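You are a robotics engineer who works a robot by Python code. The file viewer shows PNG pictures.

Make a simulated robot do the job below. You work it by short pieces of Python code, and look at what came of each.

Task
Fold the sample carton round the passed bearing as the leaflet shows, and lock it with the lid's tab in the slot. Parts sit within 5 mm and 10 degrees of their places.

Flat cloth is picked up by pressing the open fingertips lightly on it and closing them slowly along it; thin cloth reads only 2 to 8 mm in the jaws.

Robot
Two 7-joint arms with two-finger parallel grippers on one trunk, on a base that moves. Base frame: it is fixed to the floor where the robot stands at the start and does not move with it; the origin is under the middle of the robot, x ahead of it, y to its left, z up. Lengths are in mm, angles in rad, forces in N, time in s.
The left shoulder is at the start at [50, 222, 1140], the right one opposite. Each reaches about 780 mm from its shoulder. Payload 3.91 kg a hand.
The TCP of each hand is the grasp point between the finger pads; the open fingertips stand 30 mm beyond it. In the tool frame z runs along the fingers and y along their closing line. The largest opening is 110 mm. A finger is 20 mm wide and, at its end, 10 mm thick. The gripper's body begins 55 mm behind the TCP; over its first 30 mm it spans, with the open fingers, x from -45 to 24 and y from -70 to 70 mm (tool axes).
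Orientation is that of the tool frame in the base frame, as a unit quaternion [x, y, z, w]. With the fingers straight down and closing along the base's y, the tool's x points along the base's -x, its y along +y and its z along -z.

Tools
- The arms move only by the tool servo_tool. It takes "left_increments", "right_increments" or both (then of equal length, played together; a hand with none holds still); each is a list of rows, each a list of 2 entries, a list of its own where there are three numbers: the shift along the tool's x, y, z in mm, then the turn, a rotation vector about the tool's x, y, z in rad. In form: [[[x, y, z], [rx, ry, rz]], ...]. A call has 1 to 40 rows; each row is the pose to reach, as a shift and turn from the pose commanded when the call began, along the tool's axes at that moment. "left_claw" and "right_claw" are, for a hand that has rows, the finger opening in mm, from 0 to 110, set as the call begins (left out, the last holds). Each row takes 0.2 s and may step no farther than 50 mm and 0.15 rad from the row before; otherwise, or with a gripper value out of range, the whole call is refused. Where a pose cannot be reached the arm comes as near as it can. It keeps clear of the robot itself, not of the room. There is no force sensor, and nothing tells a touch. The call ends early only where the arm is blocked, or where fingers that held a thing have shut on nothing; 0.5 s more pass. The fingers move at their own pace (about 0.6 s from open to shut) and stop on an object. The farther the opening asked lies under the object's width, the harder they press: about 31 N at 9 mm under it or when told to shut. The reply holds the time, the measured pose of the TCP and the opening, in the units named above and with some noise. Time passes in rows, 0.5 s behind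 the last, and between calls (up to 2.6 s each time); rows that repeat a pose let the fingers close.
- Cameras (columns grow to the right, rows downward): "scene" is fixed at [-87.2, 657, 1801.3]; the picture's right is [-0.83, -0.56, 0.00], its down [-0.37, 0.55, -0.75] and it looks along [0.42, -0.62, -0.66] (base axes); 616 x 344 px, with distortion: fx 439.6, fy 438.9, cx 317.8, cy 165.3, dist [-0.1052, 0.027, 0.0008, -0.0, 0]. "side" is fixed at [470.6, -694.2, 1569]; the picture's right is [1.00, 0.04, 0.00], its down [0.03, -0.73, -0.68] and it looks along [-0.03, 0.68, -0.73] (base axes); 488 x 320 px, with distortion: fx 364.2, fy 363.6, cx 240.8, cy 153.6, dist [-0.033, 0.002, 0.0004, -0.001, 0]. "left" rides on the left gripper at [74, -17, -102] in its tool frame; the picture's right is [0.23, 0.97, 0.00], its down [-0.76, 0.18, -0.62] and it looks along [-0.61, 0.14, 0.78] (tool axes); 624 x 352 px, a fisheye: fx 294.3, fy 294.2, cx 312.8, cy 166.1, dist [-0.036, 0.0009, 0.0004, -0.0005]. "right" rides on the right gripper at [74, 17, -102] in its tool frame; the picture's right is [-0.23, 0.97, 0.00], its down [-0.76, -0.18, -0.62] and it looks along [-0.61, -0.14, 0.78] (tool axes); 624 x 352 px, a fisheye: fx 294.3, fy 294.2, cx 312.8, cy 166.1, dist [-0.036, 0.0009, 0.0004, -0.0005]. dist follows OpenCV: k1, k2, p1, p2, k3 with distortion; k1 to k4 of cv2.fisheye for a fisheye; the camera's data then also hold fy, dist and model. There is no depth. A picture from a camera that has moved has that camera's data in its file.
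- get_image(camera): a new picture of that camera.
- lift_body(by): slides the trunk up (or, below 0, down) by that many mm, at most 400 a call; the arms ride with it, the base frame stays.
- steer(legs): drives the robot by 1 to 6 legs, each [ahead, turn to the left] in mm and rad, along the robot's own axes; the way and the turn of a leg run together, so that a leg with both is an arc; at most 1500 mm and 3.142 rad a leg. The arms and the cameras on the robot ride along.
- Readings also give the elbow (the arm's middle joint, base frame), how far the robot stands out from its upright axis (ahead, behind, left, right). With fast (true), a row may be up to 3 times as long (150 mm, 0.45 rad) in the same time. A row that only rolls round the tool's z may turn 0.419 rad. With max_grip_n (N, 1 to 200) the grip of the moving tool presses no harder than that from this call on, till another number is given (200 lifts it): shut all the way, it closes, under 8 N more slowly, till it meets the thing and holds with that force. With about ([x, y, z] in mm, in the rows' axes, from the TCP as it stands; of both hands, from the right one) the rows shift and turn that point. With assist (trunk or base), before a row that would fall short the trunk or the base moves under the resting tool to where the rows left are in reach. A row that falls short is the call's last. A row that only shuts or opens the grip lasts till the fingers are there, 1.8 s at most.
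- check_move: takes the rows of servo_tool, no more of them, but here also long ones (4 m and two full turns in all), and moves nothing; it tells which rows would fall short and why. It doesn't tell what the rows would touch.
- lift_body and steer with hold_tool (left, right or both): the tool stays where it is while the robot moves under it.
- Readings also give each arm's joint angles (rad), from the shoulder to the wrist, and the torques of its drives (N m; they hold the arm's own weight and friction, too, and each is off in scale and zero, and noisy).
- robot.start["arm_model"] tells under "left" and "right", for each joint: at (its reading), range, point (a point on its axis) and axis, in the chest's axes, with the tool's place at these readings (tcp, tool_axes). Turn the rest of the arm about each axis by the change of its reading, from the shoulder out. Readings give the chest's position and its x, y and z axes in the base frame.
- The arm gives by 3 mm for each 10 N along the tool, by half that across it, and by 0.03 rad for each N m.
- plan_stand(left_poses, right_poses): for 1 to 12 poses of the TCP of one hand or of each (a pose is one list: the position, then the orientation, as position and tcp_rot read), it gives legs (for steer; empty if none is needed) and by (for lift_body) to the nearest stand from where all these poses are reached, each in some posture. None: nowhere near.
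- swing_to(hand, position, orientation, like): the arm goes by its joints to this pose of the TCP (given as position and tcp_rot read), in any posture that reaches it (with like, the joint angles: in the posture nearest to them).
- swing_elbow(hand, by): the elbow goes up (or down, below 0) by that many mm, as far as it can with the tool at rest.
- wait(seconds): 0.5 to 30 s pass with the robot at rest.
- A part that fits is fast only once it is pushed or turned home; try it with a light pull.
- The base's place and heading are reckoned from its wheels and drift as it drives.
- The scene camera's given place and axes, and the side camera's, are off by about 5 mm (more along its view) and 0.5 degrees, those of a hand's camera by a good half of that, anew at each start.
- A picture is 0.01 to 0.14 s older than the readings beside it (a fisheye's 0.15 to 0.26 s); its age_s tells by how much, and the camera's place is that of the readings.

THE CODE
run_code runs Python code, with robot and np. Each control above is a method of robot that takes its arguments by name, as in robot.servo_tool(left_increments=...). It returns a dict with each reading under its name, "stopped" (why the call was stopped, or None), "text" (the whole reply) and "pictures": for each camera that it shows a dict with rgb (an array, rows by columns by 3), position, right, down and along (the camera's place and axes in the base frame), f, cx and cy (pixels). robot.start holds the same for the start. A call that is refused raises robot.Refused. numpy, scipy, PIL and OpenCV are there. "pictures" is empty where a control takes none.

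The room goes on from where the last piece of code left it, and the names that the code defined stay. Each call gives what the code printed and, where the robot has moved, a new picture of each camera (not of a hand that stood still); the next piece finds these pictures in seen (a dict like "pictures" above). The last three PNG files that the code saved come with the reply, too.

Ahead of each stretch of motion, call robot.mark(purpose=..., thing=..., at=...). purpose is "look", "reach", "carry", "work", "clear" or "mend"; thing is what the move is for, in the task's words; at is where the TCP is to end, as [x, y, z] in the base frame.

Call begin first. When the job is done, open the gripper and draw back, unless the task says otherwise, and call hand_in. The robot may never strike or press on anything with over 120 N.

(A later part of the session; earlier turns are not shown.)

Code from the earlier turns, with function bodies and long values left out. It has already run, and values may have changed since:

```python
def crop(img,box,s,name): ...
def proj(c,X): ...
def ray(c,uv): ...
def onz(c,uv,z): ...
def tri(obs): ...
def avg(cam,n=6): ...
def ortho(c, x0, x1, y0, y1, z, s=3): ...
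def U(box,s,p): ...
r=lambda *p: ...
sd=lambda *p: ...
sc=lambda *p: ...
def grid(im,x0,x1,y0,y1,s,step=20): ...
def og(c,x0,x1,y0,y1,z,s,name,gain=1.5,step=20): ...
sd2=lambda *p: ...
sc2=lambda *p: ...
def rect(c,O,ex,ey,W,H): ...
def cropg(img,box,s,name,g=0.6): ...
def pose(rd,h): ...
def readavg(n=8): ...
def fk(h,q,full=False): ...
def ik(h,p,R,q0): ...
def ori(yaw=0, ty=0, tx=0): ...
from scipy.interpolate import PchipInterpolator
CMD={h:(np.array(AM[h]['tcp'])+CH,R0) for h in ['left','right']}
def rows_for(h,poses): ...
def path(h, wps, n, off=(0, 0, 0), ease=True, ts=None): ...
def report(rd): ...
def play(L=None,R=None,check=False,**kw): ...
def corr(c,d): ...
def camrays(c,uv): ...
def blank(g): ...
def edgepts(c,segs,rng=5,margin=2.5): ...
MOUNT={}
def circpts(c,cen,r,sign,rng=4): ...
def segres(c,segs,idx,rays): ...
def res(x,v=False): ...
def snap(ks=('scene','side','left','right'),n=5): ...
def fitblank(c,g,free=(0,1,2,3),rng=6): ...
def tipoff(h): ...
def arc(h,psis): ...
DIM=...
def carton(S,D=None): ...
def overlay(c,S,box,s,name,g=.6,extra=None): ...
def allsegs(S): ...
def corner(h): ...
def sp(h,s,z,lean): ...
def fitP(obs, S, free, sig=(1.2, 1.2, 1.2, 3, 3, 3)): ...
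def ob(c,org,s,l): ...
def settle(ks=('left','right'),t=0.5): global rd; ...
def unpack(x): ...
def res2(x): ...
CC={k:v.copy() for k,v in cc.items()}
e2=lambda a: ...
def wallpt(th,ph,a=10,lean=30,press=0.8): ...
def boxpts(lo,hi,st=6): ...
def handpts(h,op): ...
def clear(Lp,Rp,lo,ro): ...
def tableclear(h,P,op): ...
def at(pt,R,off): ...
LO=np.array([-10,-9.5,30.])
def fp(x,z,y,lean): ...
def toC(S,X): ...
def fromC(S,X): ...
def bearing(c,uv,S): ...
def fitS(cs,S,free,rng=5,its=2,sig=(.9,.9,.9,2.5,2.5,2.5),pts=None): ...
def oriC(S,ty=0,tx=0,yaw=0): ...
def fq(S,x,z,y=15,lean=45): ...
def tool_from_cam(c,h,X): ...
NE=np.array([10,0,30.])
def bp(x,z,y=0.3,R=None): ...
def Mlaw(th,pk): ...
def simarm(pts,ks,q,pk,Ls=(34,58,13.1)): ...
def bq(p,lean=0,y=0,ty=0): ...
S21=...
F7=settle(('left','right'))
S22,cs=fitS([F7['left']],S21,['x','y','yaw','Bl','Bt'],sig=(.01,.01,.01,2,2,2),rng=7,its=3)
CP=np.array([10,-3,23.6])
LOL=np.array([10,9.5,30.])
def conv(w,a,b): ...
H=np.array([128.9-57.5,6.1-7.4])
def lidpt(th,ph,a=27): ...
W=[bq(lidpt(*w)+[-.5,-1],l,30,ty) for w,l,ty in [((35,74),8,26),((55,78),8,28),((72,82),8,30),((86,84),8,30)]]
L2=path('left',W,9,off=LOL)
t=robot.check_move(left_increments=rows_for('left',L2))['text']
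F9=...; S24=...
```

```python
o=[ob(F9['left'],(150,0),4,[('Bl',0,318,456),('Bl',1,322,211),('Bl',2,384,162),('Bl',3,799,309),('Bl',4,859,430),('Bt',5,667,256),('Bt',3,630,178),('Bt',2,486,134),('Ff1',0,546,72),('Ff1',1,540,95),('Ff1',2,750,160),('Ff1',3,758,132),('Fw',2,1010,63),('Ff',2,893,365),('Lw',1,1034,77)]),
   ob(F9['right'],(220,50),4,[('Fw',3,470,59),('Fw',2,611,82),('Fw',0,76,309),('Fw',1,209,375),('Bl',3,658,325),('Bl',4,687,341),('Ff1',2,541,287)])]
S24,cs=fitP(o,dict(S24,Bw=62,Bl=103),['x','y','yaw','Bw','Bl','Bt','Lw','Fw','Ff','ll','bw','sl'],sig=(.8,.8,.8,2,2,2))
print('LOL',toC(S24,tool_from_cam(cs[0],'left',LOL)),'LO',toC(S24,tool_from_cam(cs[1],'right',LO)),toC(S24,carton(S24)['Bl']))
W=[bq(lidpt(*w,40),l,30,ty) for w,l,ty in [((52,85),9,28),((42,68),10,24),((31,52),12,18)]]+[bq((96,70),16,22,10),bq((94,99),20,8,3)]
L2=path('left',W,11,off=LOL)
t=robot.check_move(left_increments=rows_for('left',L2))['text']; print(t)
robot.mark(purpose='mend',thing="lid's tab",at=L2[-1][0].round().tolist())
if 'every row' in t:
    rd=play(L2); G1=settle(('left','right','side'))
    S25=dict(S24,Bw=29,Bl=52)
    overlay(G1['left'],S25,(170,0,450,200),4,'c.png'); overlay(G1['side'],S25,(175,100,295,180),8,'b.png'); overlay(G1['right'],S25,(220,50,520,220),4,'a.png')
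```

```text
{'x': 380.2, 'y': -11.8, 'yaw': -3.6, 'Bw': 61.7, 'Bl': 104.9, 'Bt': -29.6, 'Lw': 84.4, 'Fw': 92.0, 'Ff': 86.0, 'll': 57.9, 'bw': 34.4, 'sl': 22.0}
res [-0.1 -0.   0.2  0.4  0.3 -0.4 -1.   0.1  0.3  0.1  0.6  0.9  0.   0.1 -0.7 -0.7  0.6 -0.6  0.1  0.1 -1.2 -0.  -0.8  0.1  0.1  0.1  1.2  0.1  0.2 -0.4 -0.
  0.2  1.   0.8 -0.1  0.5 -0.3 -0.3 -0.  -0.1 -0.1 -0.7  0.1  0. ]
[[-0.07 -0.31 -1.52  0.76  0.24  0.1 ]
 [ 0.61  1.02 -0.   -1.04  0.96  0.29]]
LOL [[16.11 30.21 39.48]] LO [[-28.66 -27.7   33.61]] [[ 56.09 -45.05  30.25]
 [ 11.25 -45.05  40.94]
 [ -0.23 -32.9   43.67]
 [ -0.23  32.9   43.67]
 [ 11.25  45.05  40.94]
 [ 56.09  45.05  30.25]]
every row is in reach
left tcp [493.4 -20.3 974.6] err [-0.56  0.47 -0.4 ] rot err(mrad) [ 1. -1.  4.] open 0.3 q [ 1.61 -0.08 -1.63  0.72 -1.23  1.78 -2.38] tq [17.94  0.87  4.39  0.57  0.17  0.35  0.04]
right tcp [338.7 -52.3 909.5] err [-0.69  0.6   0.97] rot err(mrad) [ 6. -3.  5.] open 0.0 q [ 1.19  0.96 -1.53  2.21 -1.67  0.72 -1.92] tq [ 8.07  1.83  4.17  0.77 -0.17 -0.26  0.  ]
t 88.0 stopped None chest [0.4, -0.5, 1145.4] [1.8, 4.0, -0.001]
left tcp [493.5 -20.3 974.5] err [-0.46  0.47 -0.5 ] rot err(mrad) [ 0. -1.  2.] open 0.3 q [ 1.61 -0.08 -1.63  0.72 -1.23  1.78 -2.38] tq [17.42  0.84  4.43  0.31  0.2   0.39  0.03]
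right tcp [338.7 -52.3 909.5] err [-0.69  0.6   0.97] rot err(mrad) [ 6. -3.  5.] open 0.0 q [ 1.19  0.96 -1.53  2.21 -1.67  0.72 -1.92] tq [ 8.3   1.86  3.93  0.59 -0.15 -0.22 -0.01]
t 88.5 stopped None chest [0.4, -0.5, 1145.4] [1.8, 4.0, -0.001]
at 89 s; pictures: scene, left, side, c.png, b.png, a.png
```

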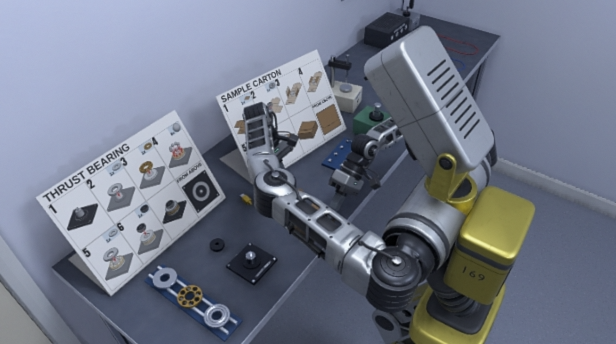

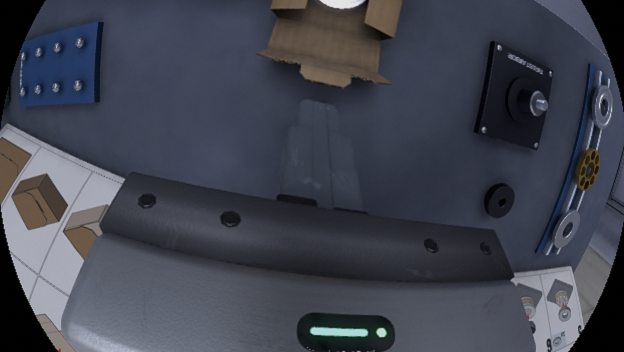

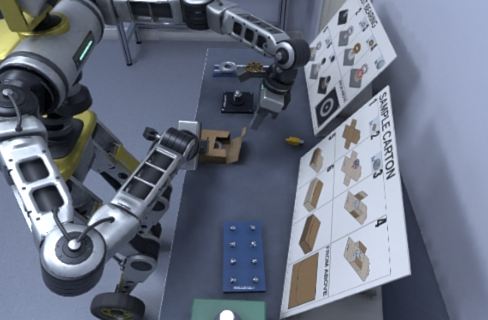

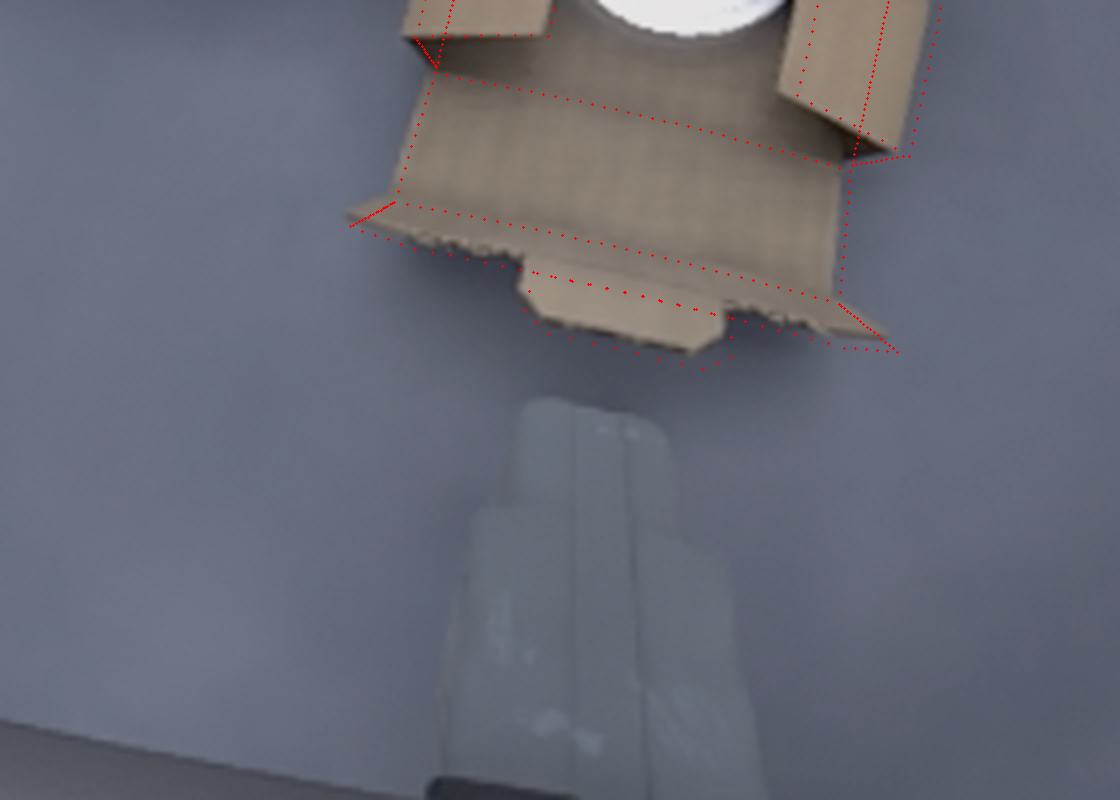

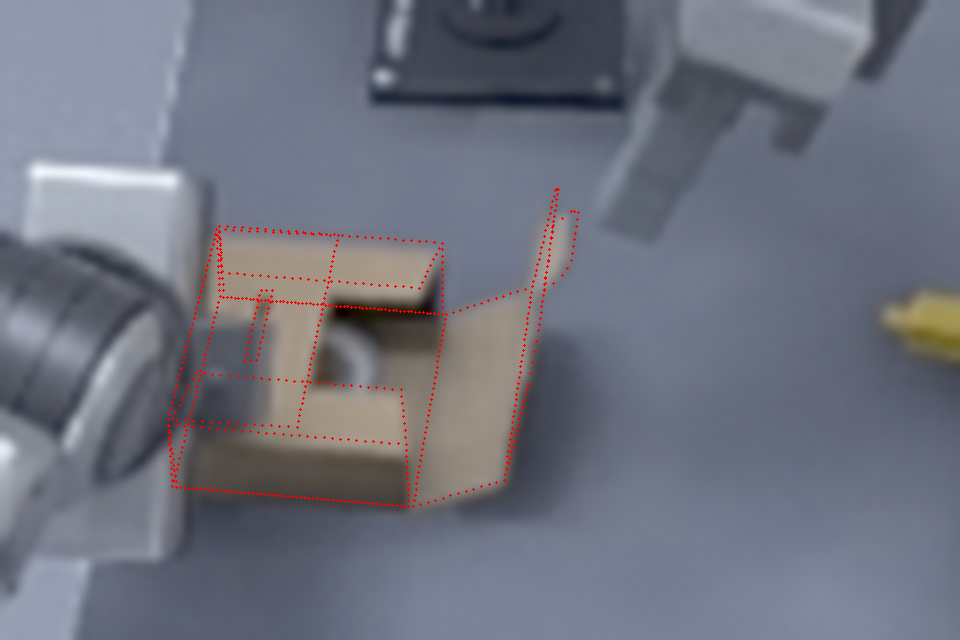

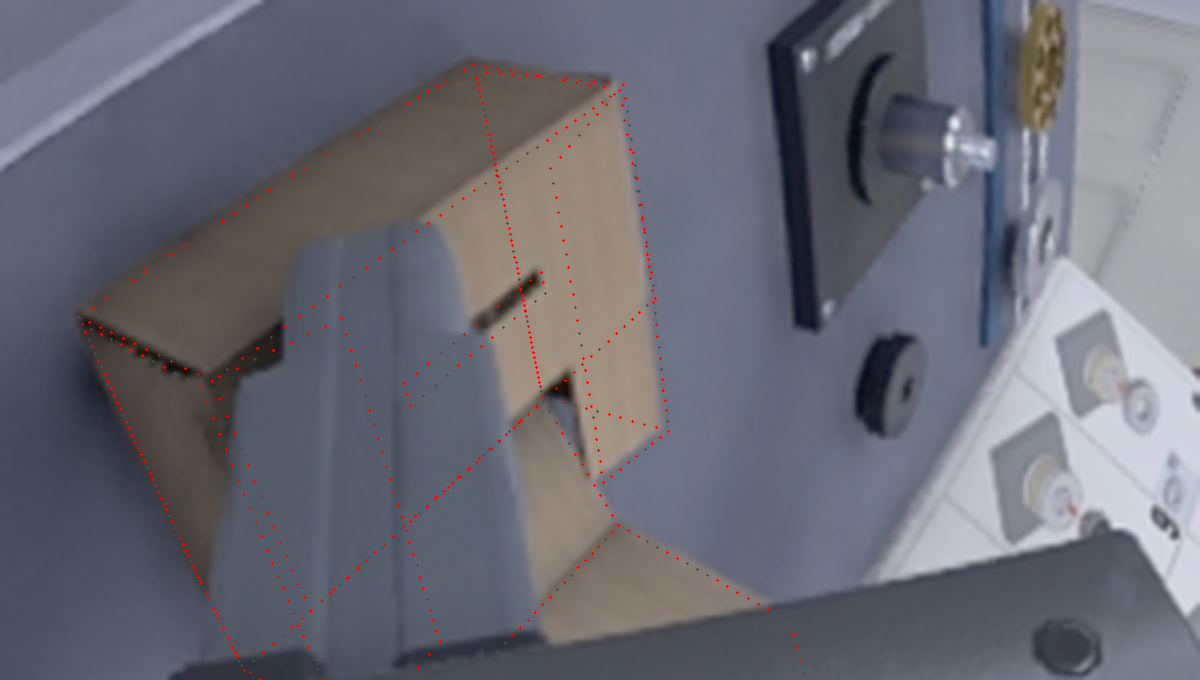

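```python
DIM.update(ll=57.9,bw=34.2,sl=22.0,fw=32.3)
S25={k:v for k,v in S25.items() if k not in DIM}
o=[ob(G1['left'],(170,0),4,[('Bl',1,347,213),('Bl',0,395,196),('Bl',4,889,338),('Bl',5,832,294),('Bt',0,524,258),('Bt',5,725,303),('Bt',2,540,319),('Bt',3,692,353),('Rw',2,403,36),('Rf',2,547,37),('Lf',2,778,89),('Lw',2,900,152),('Bw',0,433,70),('Bw',3,842,166)]),
   ob(G1['right'],(220,50),4,[('Fw',3,470,59),('Fw',2,611,82),('Fw',0,76,309),('Fw',1,209,375),('Bl',5,617,524),('Lf',2,591,483),('Lw',2,662,431)])]
S25,cs=fitP(o,S25,['x','y','yaw','Bw','Bl','Bt','Lw','Rw','Lf','Rf'],sig=(.8,.8,.8,2,2,2))
S20=S25; T=toC(S25,carton(S25)['Bt'])[0][[0,2]]; print(T)
KP=np.array([7.5,0,31.])
def cmdpt(h,off): return CMD[h][0]+CMD[h][1].apply(off)
print('seen',toC(S25,tool_from_cam(cs[0],'left',KP)),'cmd',toC(S25,cmdpt('left',KP)))
for tx in (-20,-26,-32):
    A=at(*bq(lidpt(1,7,57.9),tx),KP); X=A[1].apply(handpts('left',30)[1])+A[0]; print(tx,clear(A,CMD['right'],30,0),X[X[:,0]<430][:,2].min())
L2=path('left',[bq(T+[5,9],24),bq(T,25)],5,off=KP)
t=robot.check_move(left_increments=rows_for('left',L2))['text']; print(t)
robot.mark(purpose='mend',thing="lid's tab",at=L2[-1][0].round().tolist())
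if 'every row' in t:
    rd=play(L2,left_claw=44); G2=settle(('left','right','side'))
    overlay(G2['left'],S25,(210,0,430,160),5,'c.png')
```

```text
{'x': 379.2, 'y': -12.6, 'yaw': -3.7, 'Bw': 29.9, 'Bl': 52.0, 'Bt': -32.0, 'Lw': 86.8, 'Rw': 88.0, 'Lf': 93.8, 'Rf': 97.5}
res [-0.5  0.2 -1.5 -0.1  0.3  0.3  0.   0.7  0.6 -0.3 -0.1 -0.1  0.2 -0.   0.7  0.3  2.1 -0.6 -1.2 -0.5  0.8  0.4 -1.4 -0.7 -0.7  0.   0.4  0.3  0.1  0.2  1.1
  0.8 -0.4  0.4 -0.6 -0.4  0.  -0.5  0.1 -0.4  0.1  0.1]
[[ 0.68  0.4  -1.43  0.08 -0.69  0.13]
 [-0.22  0.51 -0.34 -0.3   0.43  0.57]]
[77.6  74.36]
seen [[96.37 -2.15 98.33]] cmd [97.39 -2.03 97.67]
-20 (np.float64(1.8), array([384., -56., 987.])) 939.6633939442419
-26 (np.float64(3.7), array([378., -55., 987.])) 926.3803383077061
-32 (np.float64(1.3), array([349., -52., 928.])) 912.3639963607291
every row is in reach
left tcp [477.  -18.5 949.5] err [ 0.51  0.48 -0.59] rot err(mrad) [ 2. -1.  1.] open 43.6 q [ 1.56 -0.11 -1.66  0.69 -1.22  1.83 -2.37] tq [17.47  0.58  4.29  0.72  0.21  0.4   0.08]
right tcp [338.8 -52.3 909.5] err [-0.59  0.6   0.97] rot err(mrad) [ 6. -3.  5.] open 0.0 q [ 1.19  0.96 -1.53  2.21 -1.67  0.72 -1.92] tq [ 8.09  2.28  4.16  0.74 -0.05 -0.16 -0.03]
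t 89.9 stopped None chest [0.4, -0.5, 1145.4] [1.8, 4.0, -0.001]
left tcp [477.1 -18.5 949.5] err [ 0.61  0.48 -0.59] rot err(mrad) [ 2. -1.  1.] open 43.6 q [ 1.56 -0.11 -1.66  0.69 -1.22  1.83 -2.37] tq [17.93  0.56  4.24  0.37  0.22  0.5   0.03]
right tcp [338.8 -52.3 909.5] err [-0.59  0.6   0.97] rot err(mrad) [ 6. -3.  5.] open 0.0 q [ 1.19  0.96 -1.53  2.21 -1.67  0.72 -1.92] tq [ 8.24  1.9   4.03  0.72 -0.14 -0.22  0.  ]
t 90.4 stopped None chest [0.4, -0.5, 1145.4] [1.8, 4.0, -0.001]
at 90 s; pictures: scene, left, side, c.png
```

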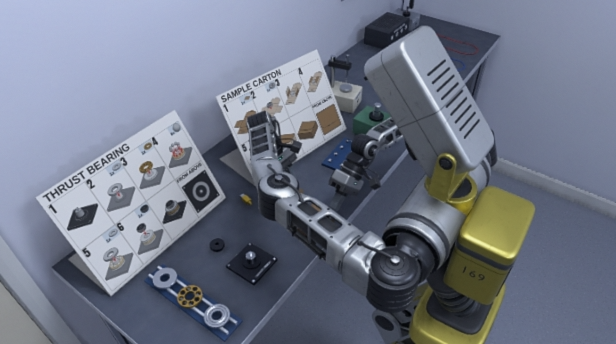

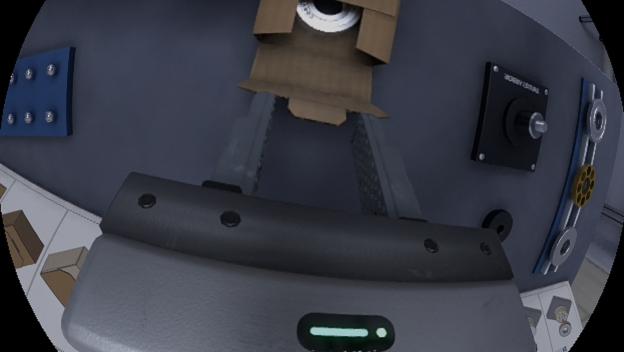

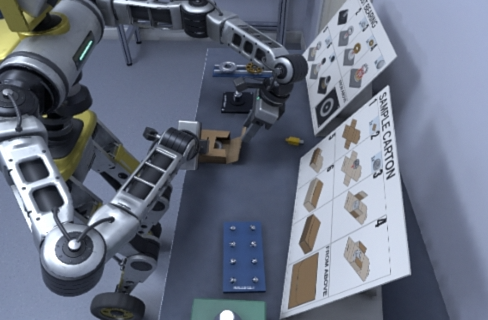

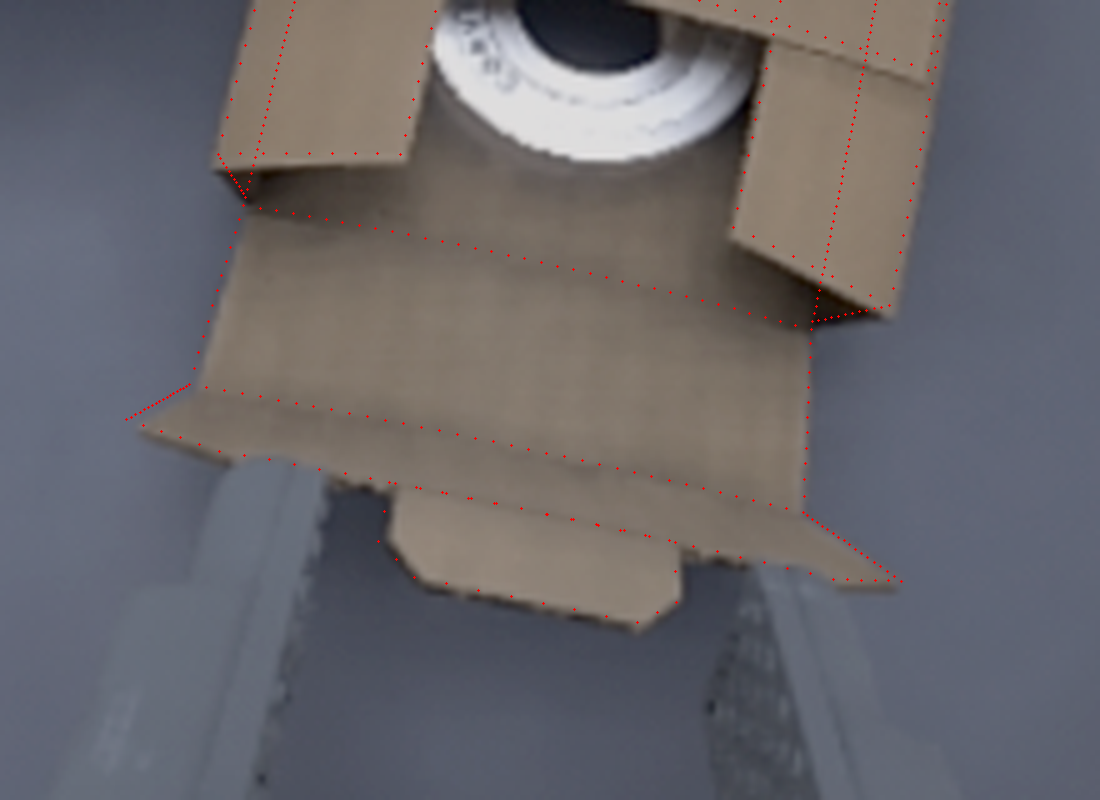

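```python
o=[ob(G2['left'],(210,0),5,[('Bl',1,136,431),('Bl',0,203,387),('Bl',4,899,590),('Bl',5,803,513),('Bt',0,398,488),('Bt',5,682,548),('Bt',2,421,584),('Bt',3,637,631),('Bt',1,388,543),('Bt',4,682,602),('Rw',2,213,167),('Rf',2,407,161),('Lf',2,731,238),('Lw',2,893,319),('Bw',0,248,205),('Bw',3,812,327)])]
S26,cs=fitP(o,S25,['Bw','Bl','Bt'],sig=(1.5,1.5,1.5,3,3,3))
def cam_to_tool(c,h,X):
    m=corr(MOUNT[h],CC[h]); Rm=np.array([m['right'],m['down'],m['along']]); Rc=np.array([c['right'],c['down'],c['along']])
    return (np.atleast_2d(X)-c['position'])@Rc.T@Rm+m['position']
print(cam_to_tool(cs[0],'left',carton(S26)['Bt']))
for tx in (-8,-11,-14):
    A=at(*bq(lidpt(1,5,57.9),tx),KP); print(tx,clear(A,CMD['right'],30,0))
print(robot.check_move(left_increments=rows_for('left',[at(*bq(T,31),KP)]))['text'])
```

```text
{'Bw': 30.5, 'Bl': 51.2, 'Bt': -31.2}
res [-0.  -1.  -1.4  0.4  0.5 -0.9  0.3  0.5 -0.3  0.3 -0.7  0.1  0.1 -0.3  1.1 -0.7 -0.4  0.9 -0.4  1.2  2.3 -1.  -0.3  0.2  0.8 -0.7 -0.7 -1.3  0.3  1.3 -0.1
  1.6]
[[-0.56 -0.46 -2.34 -1.62  0.23  0.22]]
[[  7.19 -15.    31.53]
 [  4.91 -15.    22.72]
 [  3.9  -11.    18.85]
 [  3.85  11.2   18.87]
 [  4.84  15.2   22.74]
 [  7.13  15.2   31.55]]
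-8 (np.float64(8.5), array([384., -56., 987.]))
-11 (np.float64(4.8), array([384., -65., 978.]))
-14 (np.float64(4.8), array([384., -60., 983.]))
every row is in reach
at 90 s; pictures: scene, side
```

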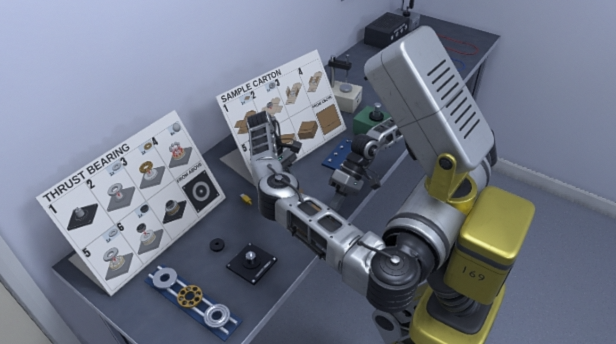

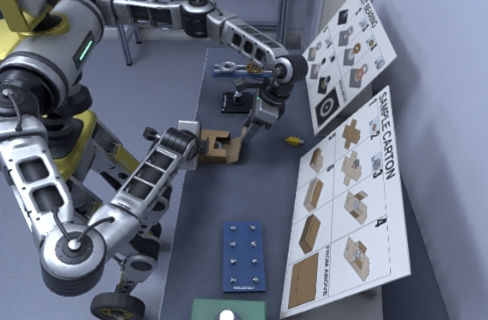

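```python
rd=play(path('left',[bq(T+[0,-.3],30)],3,off=KP))
rd=play([CMD['left']],left_claw=25.5)
if 28<rd['left_opening']<32:
    W=[bq(lidpt(a,b,57.6),l) for a,b,l in [(20,42,24),(11,30,15),(4,18,5),(2,3,-4)]]
    L2=path('left',W,12,off=KP); print([clear(l,CMD['right'],30,0)[0] for l in L2])
    t=robot.check_move(left_increments=rows_for('left',L2))['text']; print(t)
    robot.mark(purpose='mend',thing="lid's tab",at=L2[-1][0].round().tolist())
    if 'every row' in t:
        rd=play(L2); G3=settle(('left','right','side'))
        S27=dict(S25,Bw=2,Bl=3,Bt=79)
        overlay(G3['left'],S27,(210,0,430,160),5,'c.png'); overlay(G3['side'],S27,(175,100,295,180),8,'b.png')
```

```text
left tcp [479.1 -19.4 948.8] err [ 0.52 -0.28  0.84] rot err(mrad) [-4.  1.  4.] open 43.6 q [ 1.53 -0.23 -1.66  0.43 -1.2   1.93 -2.5 ] tq [17.43 -0.3   2.82  0.45  0.24  0.63  0.01]
right tcp [338.9 -52.3 909.5] err [-0.49  0.6   0.97] rot err(mrad) [ 6. -3.  5.] open 0.0 q [ 1.19  0.96 -1.53  2.21 -1.67  0.72 -1.92] tq [ 7.77  2.24  4.41  0.83 -0.05 -0.21  0.  ]
t 91.3 stopped None chest [0.4, -0.6, 1145.4] [1.8, 4.0, -0.001]
left tcp [478.7 -19.5 948.8] err [ 0.12 -0.38  0.84] rot err(mrad) [-6.  3.  5.] open 29.2 q [ 1.53 -0.22 -1.66  0.44 -1.2   1.93 -2.49] tq [17.95  0.51  3.05  0.64  0.2   0.55  0.07]
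right tcp [338.9 -52.3 909.5] err [-0.49  0.6   0.97] rot err(mrad) [ 6. -3.  5.] open 0.0 q [ 1.19  0.96 -1.53  2.21 -1.67  0.72 -1.92] tq [ 8.11  1.63  4.22  0.45 -0.11 -0.18  0.  ]
t 91.8 stopped None chest [0.4, -0.5, 1145.4] [1.8, 4.0, -0.001]
[np.float64(83.0), np.float64(83.2), np.float64(82.4), np.float64(79.3), np.float64(74.3), np.float64(66.0), np.float64(55.6), np.float64(44.9), np.float64(35.0), np.float64(27.0), np.float64(20.8), np.float64(16.9)]
every row is in reach
left tcp [516.  -21.6 891. ] err [ 0.61 -0.08  2.55] rot err(mrad) [-2. -2.  7.] open 29.2 q [ 1.59  0.04 -1.83  1.12 -1.5   1.3  -2.13] tq [15.84  0.5   5.45 -0.05  0.14  0.37 -0.03]
right tcp [339.8 -52.4 910.1] err [0.41 0.5  1.57] rot err(mrad) [ 6. -3.  5.] open 0.0 q [ 1.2   0.96 -1.53  2.21 -1.66  0.73 -1.91] tq [ 7.74  1.33  3.86  0.6  -0.16 -0.18  0.01]
t 94.5 stopped None chest [0.3, 0.6, 1141.1] [1.8, 4.0, -0.001]
left tcp [516.  -21.6 890.8] err [ 0.61 -0.08  2.35] rot err(mrad) [-2. -0.  7.] open 29.2 q [ 1.59  0.04 -1.83  1.12 -1.5   1.31 -2.13] tq [15.97 -0.22  5.4   0.44  0.24  0.45  0.02]
right tcp [339.8 -52.4 910. ] err [0.41 0.5  1.47] rot err(mrad) [ 6. -3.  5.] open 0.0 q [ 1.2   0.96 -1.53  2.21 -1.66  0.73 -1.91] tq [ 8.01  1.97  4.29  0.86 -0.04 -0.08  0.01]
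t 95.0 stopped None chest [0.3, 0.6, 1141.2] [1.8, 4.0, -0.001]
at 95 s; pictures: scene, left, side, c.png, b.png
```

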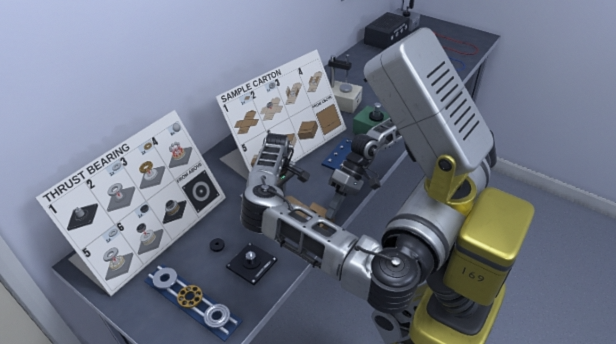

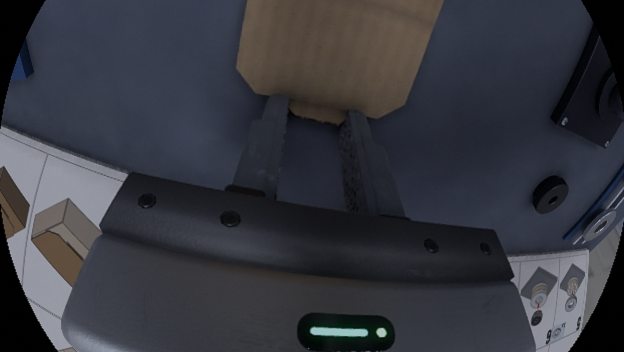

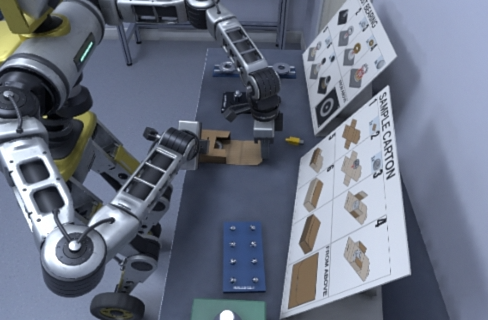

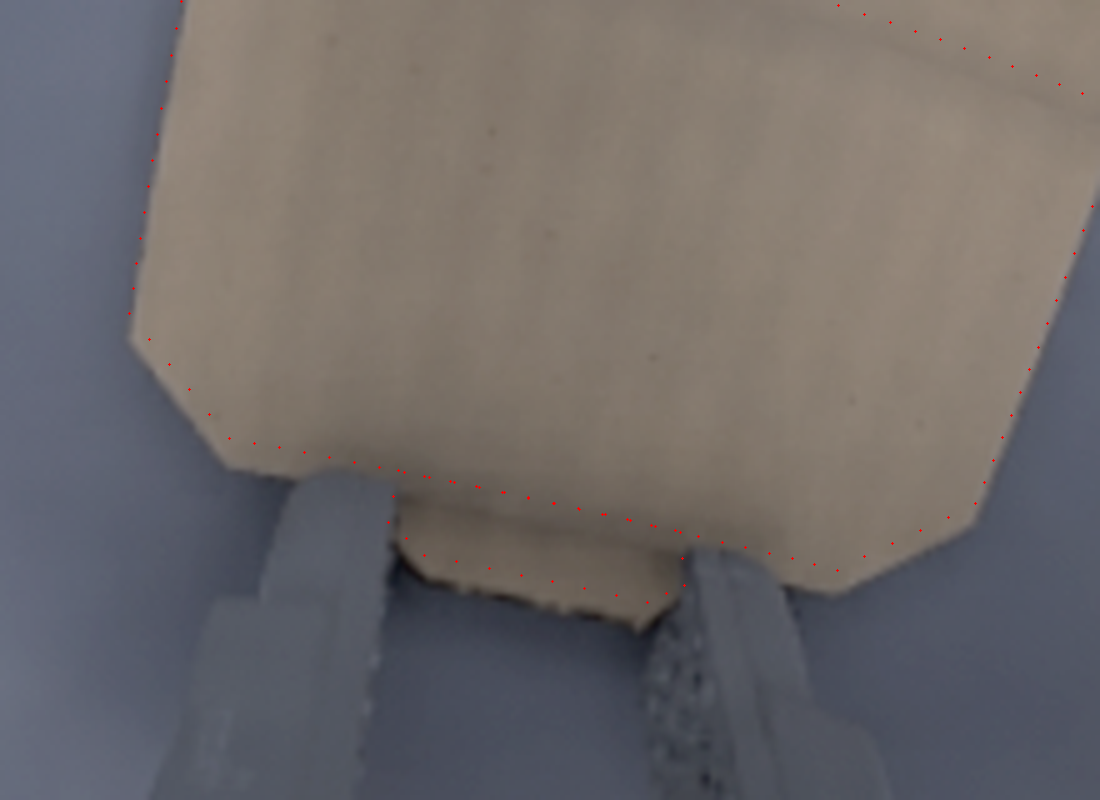

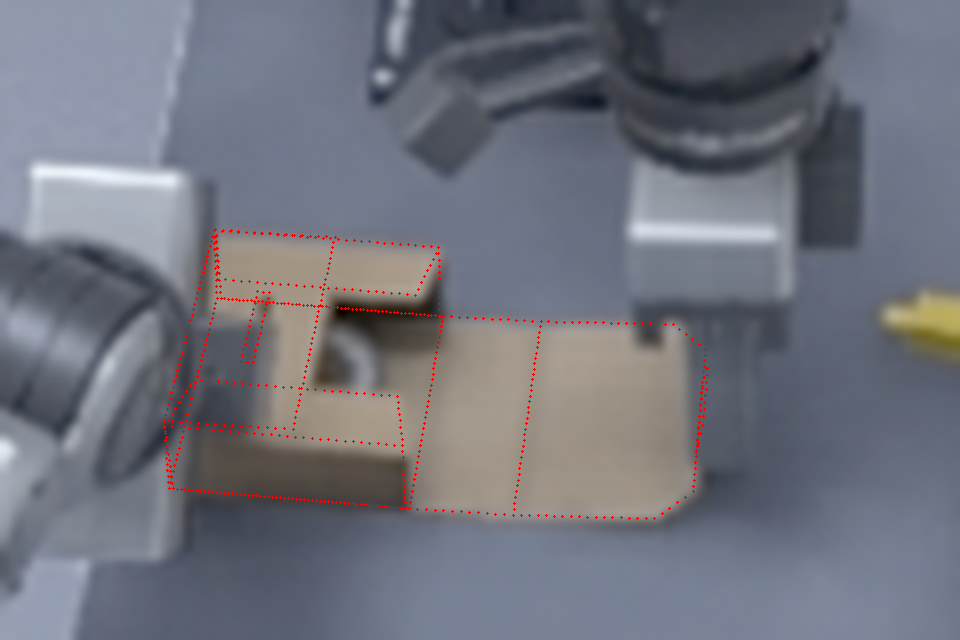

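```python
rd=play(path('left',[bq(lidpt(8,17,57.6),-3),bq(lidpt(17,31,57.6),-2)],6,off=KP))
L2=path('left',[bq((104,66),0),bq((88,92),4)],6,off=KP)
rd=play(L2,left_claw=40); G4=settle(('left','right','side'))
S28=dict(S25,Bt=40)
overlay(G4['left'],S28,(210,0,430,190),5,'c.png'); overlay(G4['side'],S28,(175,100,295,180),8,'b.png')
```

```text
left tcp [498.  -20.8 935.4] err [ 1.78 -0.53  0.61] rot err(mrad) [-3.  3.  5.] open 29.2 q [ 1.67  0.08 -1.78  1.22 -1.44  1.4  -2.08] tq [16.44  0.71  5.72 -0.79 -0.23  0.45 -0.04]
right tcp [339.9 -52.4 910.1] err [0.51 0.5  1.57] rot err(mrad) [ 6. -5.  4.] open 0.0 q [ 1.2   0.96 -1.53  2.21 -1.66  0.73 -1.91] tq [ 7.76  1.43  3.9   0.96  0.03 -0.08 -0.04]
t 96.7 stopped None chest [0.2, 0.5, 1141.2] [1.8, 4.0, -0.001]
left tcp [477.9 -18.9 973.6] err [1.26 0.09 0.4 ] rot err(mrad) [-0. -2. -1.] open 40.3 q [ 1.72  0.09 -1.72  1.22 -1.33  1.53 -2.1 ] tq [16.92  0.96  6.23 -0.36  0.04  0.28 -0.01]
right tcp [339.9 -52.4 910.1] err [0.51 0.5  1.57] rot err(mrad) [ 6. -5.  4.] open 0.0 q [ 1.2   0.96 -1.53  2.21 -1.66  0.73 -1.91] tq [ 7.77  1.83  3.69  1.18  0.03 -0.07  0.03]
t 98.2 stopped None chest [0.2, 0.7, 1141.2] [1.8, 4.0, -0.001]
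left tcp [478.  -18.9 973.6] err [1.36 0.09 0.4 ] rot err(mrad) [-0. -2. -1.] open 40.3 q [ 1.72  0.09 -1.72  1.22 -1.33  1.53 -2.1 ] tq [16.55  0.4   6.05 -0.51 -0.01  0.23  0.04]
right tcp [339.9 -52.4 910.1] err [0.51 0.5  1.57] rot err(mrad) [ 6. -4.  2.] open 0.0 q [ 1.2   0.96 -1.53  2.21 -1.66  0.73 -1.91] tq [ 7.86  1.45  3.87  1.05 -0.01 -0.11  0.03]
t 98.7 stopped None chest [0.2, 0.6, 1141.2] [1.8, 4.0, -0.001]
at 99 s; pictures: scene, left, side, c.png, b.png
```

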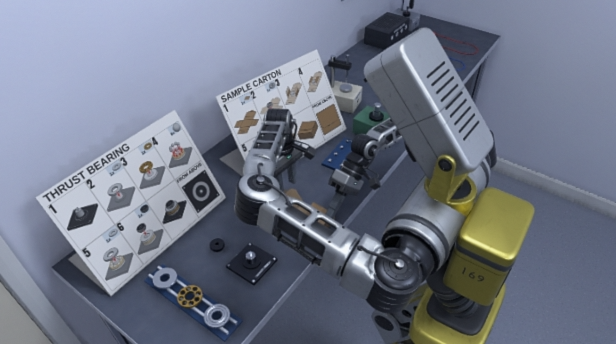

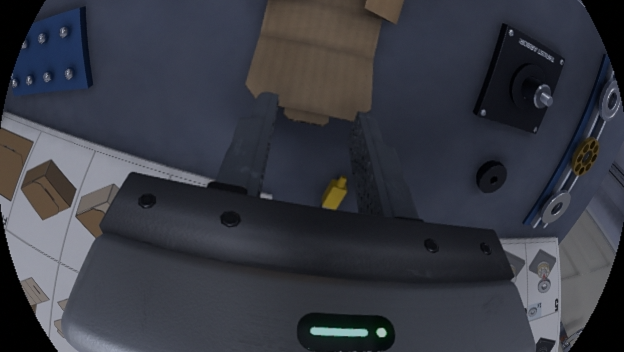

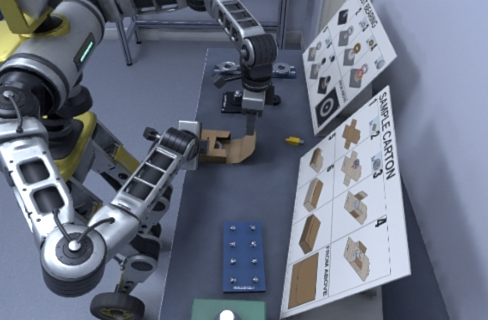

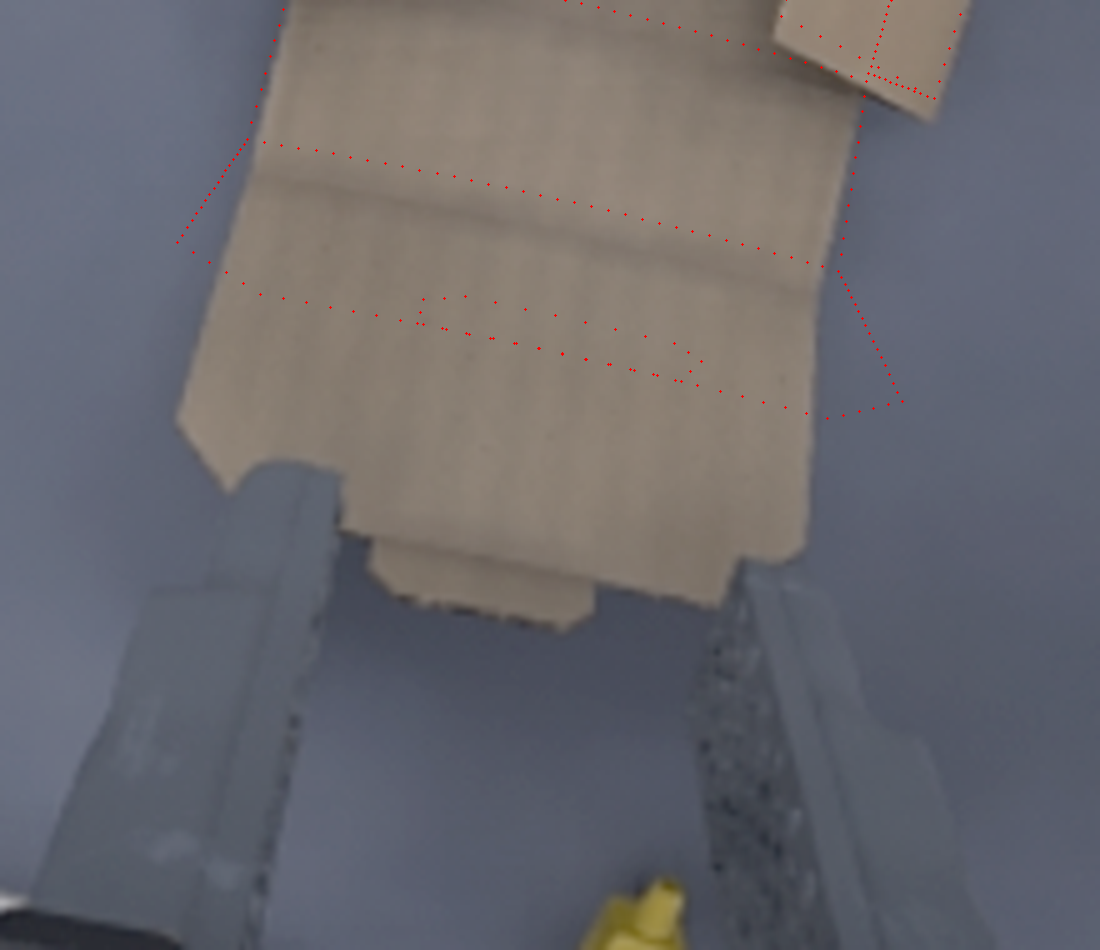

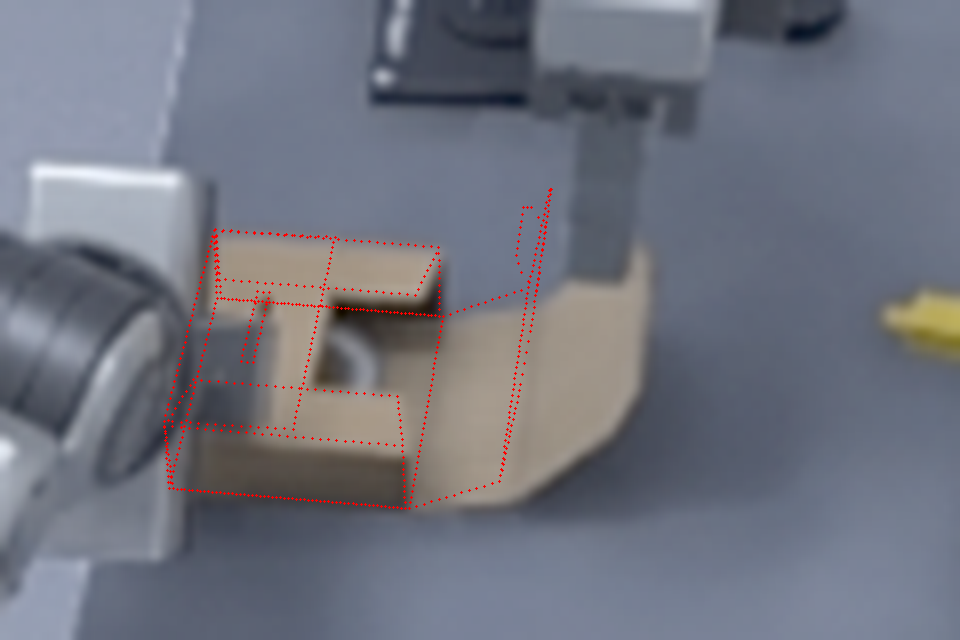

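```python
o=[ob(G4['left'],(210,0),5,[('Bl',1,176,421),('Bl',2,230,493),('Bl',0,253,176),('Bl',4,804,551),('Bl',5,819,294),('Bt',0,374,537),('Bt',5,595,582),('Bt',2,392,597),('Bt',3,563,631),('Bt',1,367,570),('Bt',4,594,614),('Lf',2,772,44),('Lw',2,933,124),('Bw',3,866,94)]),
   ob(G4['side'],(175,100),8,[('Bl',1,622,427),('Bw',1,514,503),('Rw',3,404,510)])]
S28,cs=fitP(o,dict(S28,Bw=14,Bl=29),['x','y','yaw','Bw','Bl','Bt'],sig=(.8,.8,.8,2,2,2))
print(toC(S28,carton(S28)['Bt']))
print('seen',toC(S28,tool_from_cam(cs[0],'left',KP)),'cmd',toC(S28,cmdpt('left',KP)))
overlay(cs[0],S28,(230,50,390,150),8,'c.png'); overlay(cs[1],S28,(215,115,275,175),14,'b.png'); 
```

```text
{'x': 382.4, 'y': -12.6, 'yaw': -3.9, 'Bw': 15.0, 'Bl': 35.3, 'Bt': 30.2}
res [-0.3 -0.2  2.4  3.3 -0.5 -0.6  0.2 -0.  -0.4  1.  -0.2 -0.6 -0.4 -0.7  0.3 -0.3  0.3 -0.3 -0.3  0.4  0.   0.8  1.3 -1.1 -0.6 -0.6 -0.5  1.4 -1.4  0.7  0.3
 -0.4  1.  -0.2]
[[-0.   -0.09 -0.07 -0.18 -0.72 -0.6 ]
 [ 0.11  0.03  0.05 -0.07  0.81 -0.01]]
[[109.89 -15.1   53.33]
 [111.4  -15.1   62.3 ]
 [112.07 -11.1   66.24]
 [112.07  11.1   66.24]
 [111.4   15.1   62.3 ]
 [109.89  15.1   53.33]]
seen [[87.31  1.   92.37]] cmd [84.8  -0.07 92.  ]
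at 99 s; pictures: c.png, b.png
```

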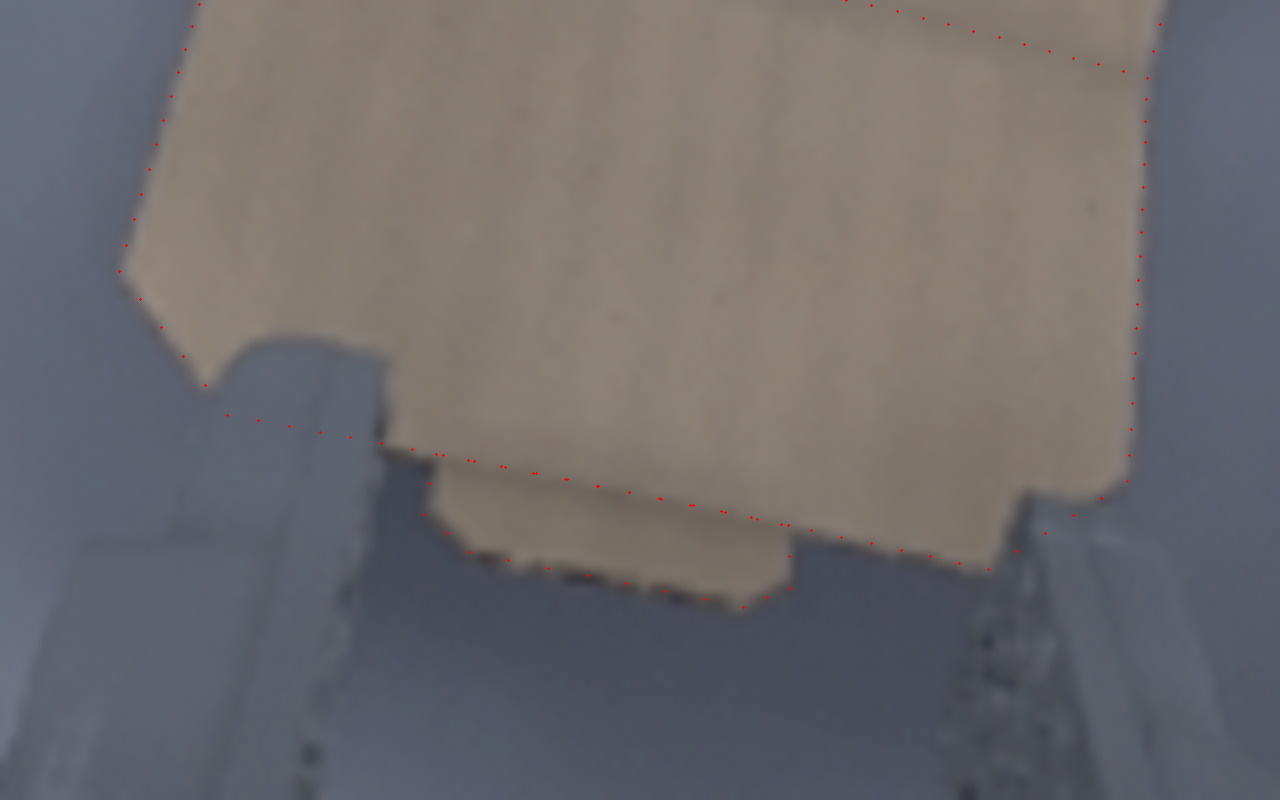

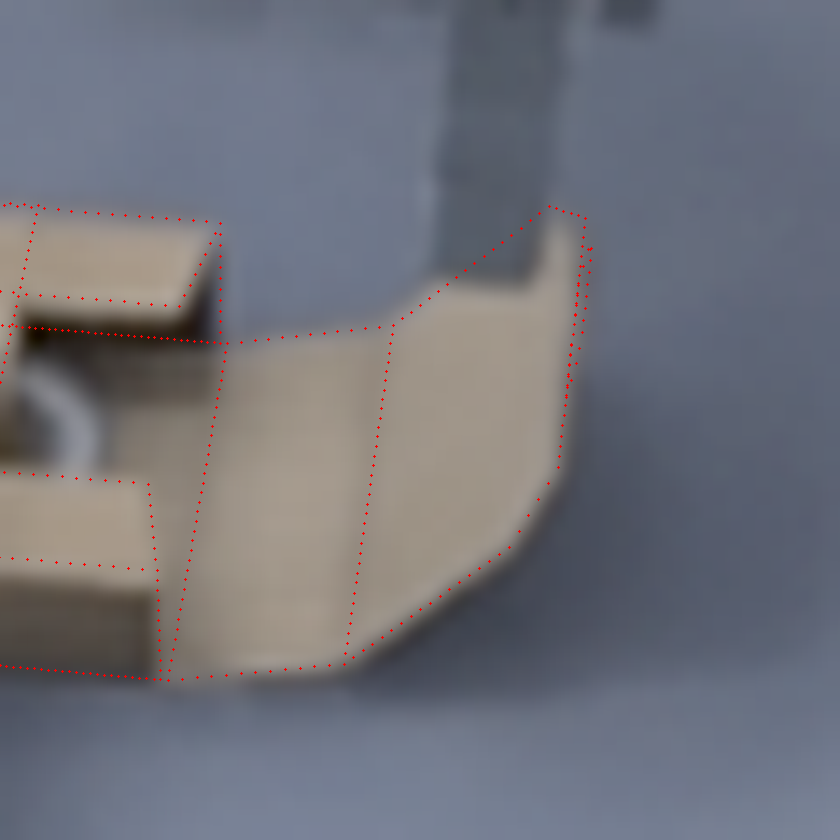

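```python
S20=S28
TP=np.array([(112,66.2),(107,60),(105,50),(107.5,37.5),(113.6,26.3),(117.7,13.9),(119,3)])
pp=PchipInterpolator(np.arange(7),TP)(np.arange(0.1,5.01,.35))
for ks in [(2,1,.33),(2,1,.1),(1,1,.6)]:
    print(ks); print(np.c_[pp,simarm(pp-[39.8,0],ks,[15,35,30],[38,72,64])].round(1))
```

```text
(2, 1, 0.33)
[[111.4  65.7  14.   36.1  34.  -50.    0.2]
 [109.3  63.8  10.9  38.9  45.6 -51.6   0.6]
 [107.7  61.5   8.3  40.9  56.7 -52.4   0.8]
 [106.6  58.8   6.3  41.9  67.5 -52.7   1. ]
 [105.6  55.4   5.   41.5  80.9 -52.8   1.1]
 [105.1  51.7   3.5  41.4  93.5 -52.2   1.2]
 [105.1  47.7   1.7  41.3 104.4 -50.9   1.3]
 [106.   43.2  -0.3  41.  114.1 -48.9   1.4]
 [107.1  38.7  -2.5  40.6 122.  -46.4   1.6]
 [108.7  34.6  -4.5  39.5 127.1 -43.7   1.7]
 [111.1  30.8  -5.8  36.7 129.1 -41.2   1.8]
 [113.3  26.9  -7.   33.6 130.5 -38.7   1.8]
 [115.1  22.6  -8.5  31.  133.  -36.    1.8]
 [116.6  18.2  -9.9  28.1 135.3 -33.1   1.9]
 [117.7  13.9 -11.2  25.7 138.  -30.3   1.9]]
(2, 1, 0.1)
[[111.4  65.7  14.5  35.2  35.6 -52.    0.1]
 [109.3  63.8  12.9  35.5  51.2 -54.5   0.2]
 [107.7  61.5  11.7  35.4  65.  -55.9   0.3]
 [106.6  58.8  10.9  34.7  77.9 -57.8   0.3]
 [105.6  55.4  10.1  33.9  91.5 -59.1   0.4]
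 [105.1  51.7   9.2  33.3 105.  -59.5   0.4]
 [105.1  47.7   8.3  32.6 117.5 -58.9   0.4]
 [106.   43.2   7.   31.7 129.3 -57.2   0.5]
 [107.1  38.7   5.6  31.  139.8 -54.2   0.6]
 [108.7  34.6   4.1  29.8 146.9 -51.4   0.7]
 [111.1  30.8   2.7  26.9 148.1 -53.1   0.6]
 [113.3  26.9   1.3  23.7 148.  -56.9   0.6]
 [115.1  22.6  -0.2  21.  149.9 -59.6   0.6]
 [116.6  18.2  -1.8  18.2 151.  -64.    0.6]
 [117.7  13.9  -3.3  15.7 152.9 -67.9   0.5]]
(1, 1, 0.6)
[[111.4  65.7  13.6  36.8  32.5 -47.2   0.2]
 [109.3  63.8   9.1  42.4  39.5 -48.3   0.6]
 [107.7  61.5   4.8  47.1  45.9 -48.9   1. ]
 [106.6  58.8   0.7  51.1  51.6 -49.    1.2]
 [105.6  55.4  -3.8  55.2  57.7 -48.8   1.5]
 [105.1  51.7  -8.4  58.8  63.6 -48.1   1.7]
 [105.1  47.7 -11.6  59.7  72.4 -46.8   1.8]
 [106.   43.2 -14.8  60.1  79.9 -44.7   1.9]
 [107.1  38.7 -18.   60.1  85.8 -42.3   2. ]
 [108.7  34.6 -20.6  59.4  89.4 -39.8   2. ]
 [111.1  30.8 -22.6  57.6  90.6 -37.    2.1]
 [113.3  26.9 -24.5  55.6  91.5 -34.2   2.1]
 [115.1  22.6 -26.7  53.9  93.2 -31.3   2.1]
 [116.6  18.2 -28.8  52.1  94.9 -28.3   2.1]
 [117.7  13.9 -30.9  50.6  96.8 -25.6   2.2]]
at 99 s; pictures: none, as the robot has not moved
```

```python
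EF=np.array([3,0,29.5])
robot.mark(purpose='work',thing="lid's tab",at=fromC(S28,[121,0,30]).round().tolist())
L2=path('left',[bq((108,82),13),bq((111,67),17),bq((105.8,60),17),bq((103.8,50),17)],10,off=EF,ts=[3,5,6.5,8])
t=robot.check_move(left_increments=rows_for('left',L2))['text']; print(t)
if 'every row' in t:
    rd=play(L2,left_claw=0); G5=settle(('left','right','side'))
    S29=dict(S28,Bw=5,Bl=38,Bt=102)
    overlay(G5['left'],S29,(210,0,430,190),5,'c.png'); overlay(G5['side'],S29,(215,115,275,175),14,'b.png')
```

```text
every row is in reach
left tcp [497.5 -20.1 928.3] err [0.06 0.25 0.17] rot err(mrad) [ 3. -2.  4.] open 0.0 q [ 1.57 -0.09 -1.73  0.74 -1.25  1.68 -2.38] tq [17.09 -0.32  4.26  0.03  0.21  0.34  0.  ]
right tcp [339.9 -52.4 910. ] err [0.51 0.5  1.47] rot err(mrad) [ 6. -5.  4.] open 0.0 q [ 1.2   0.96 -1.53  2.21 -1.66  0.73 -1.91] tq [ 8.15  2.1   3.78  1.11  0.   -0.12  0.03]
t 101.1 stopped None chest [0.2, 0.6, 1141.2] [1.8, 4.0, -0.001]
left tcp [497.3 -20.2 928.4] err [-0.14  0.15  0.27] rot err(mrad) [ 2. -2.  2.] open 0.0 q [ 1.57 -0.09 -1.73  0.74 -1.25  1.68 -2.38] tq [17.78  0.61  4.41  0.23  0.19  0.42  0.04]
right tcp [339.9 -52.4 910.1] err [0.51 0.5  1.57] rot err(mrad) [ 6. -4.  2.] open 0.0 q [ 1.2   0.96 -1.53  2.21 -1.66  0.73 -1.91] tq [ 7.62  1.64  3.73  0.91 -0.01 -0.1   0.02]
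t 101.6 stopped None chest [0.2, 0.6, 1141.2] [1.8, 4.0, -0.001]
at 102 s; pictures: scene, left, side, c.png, b.png
```

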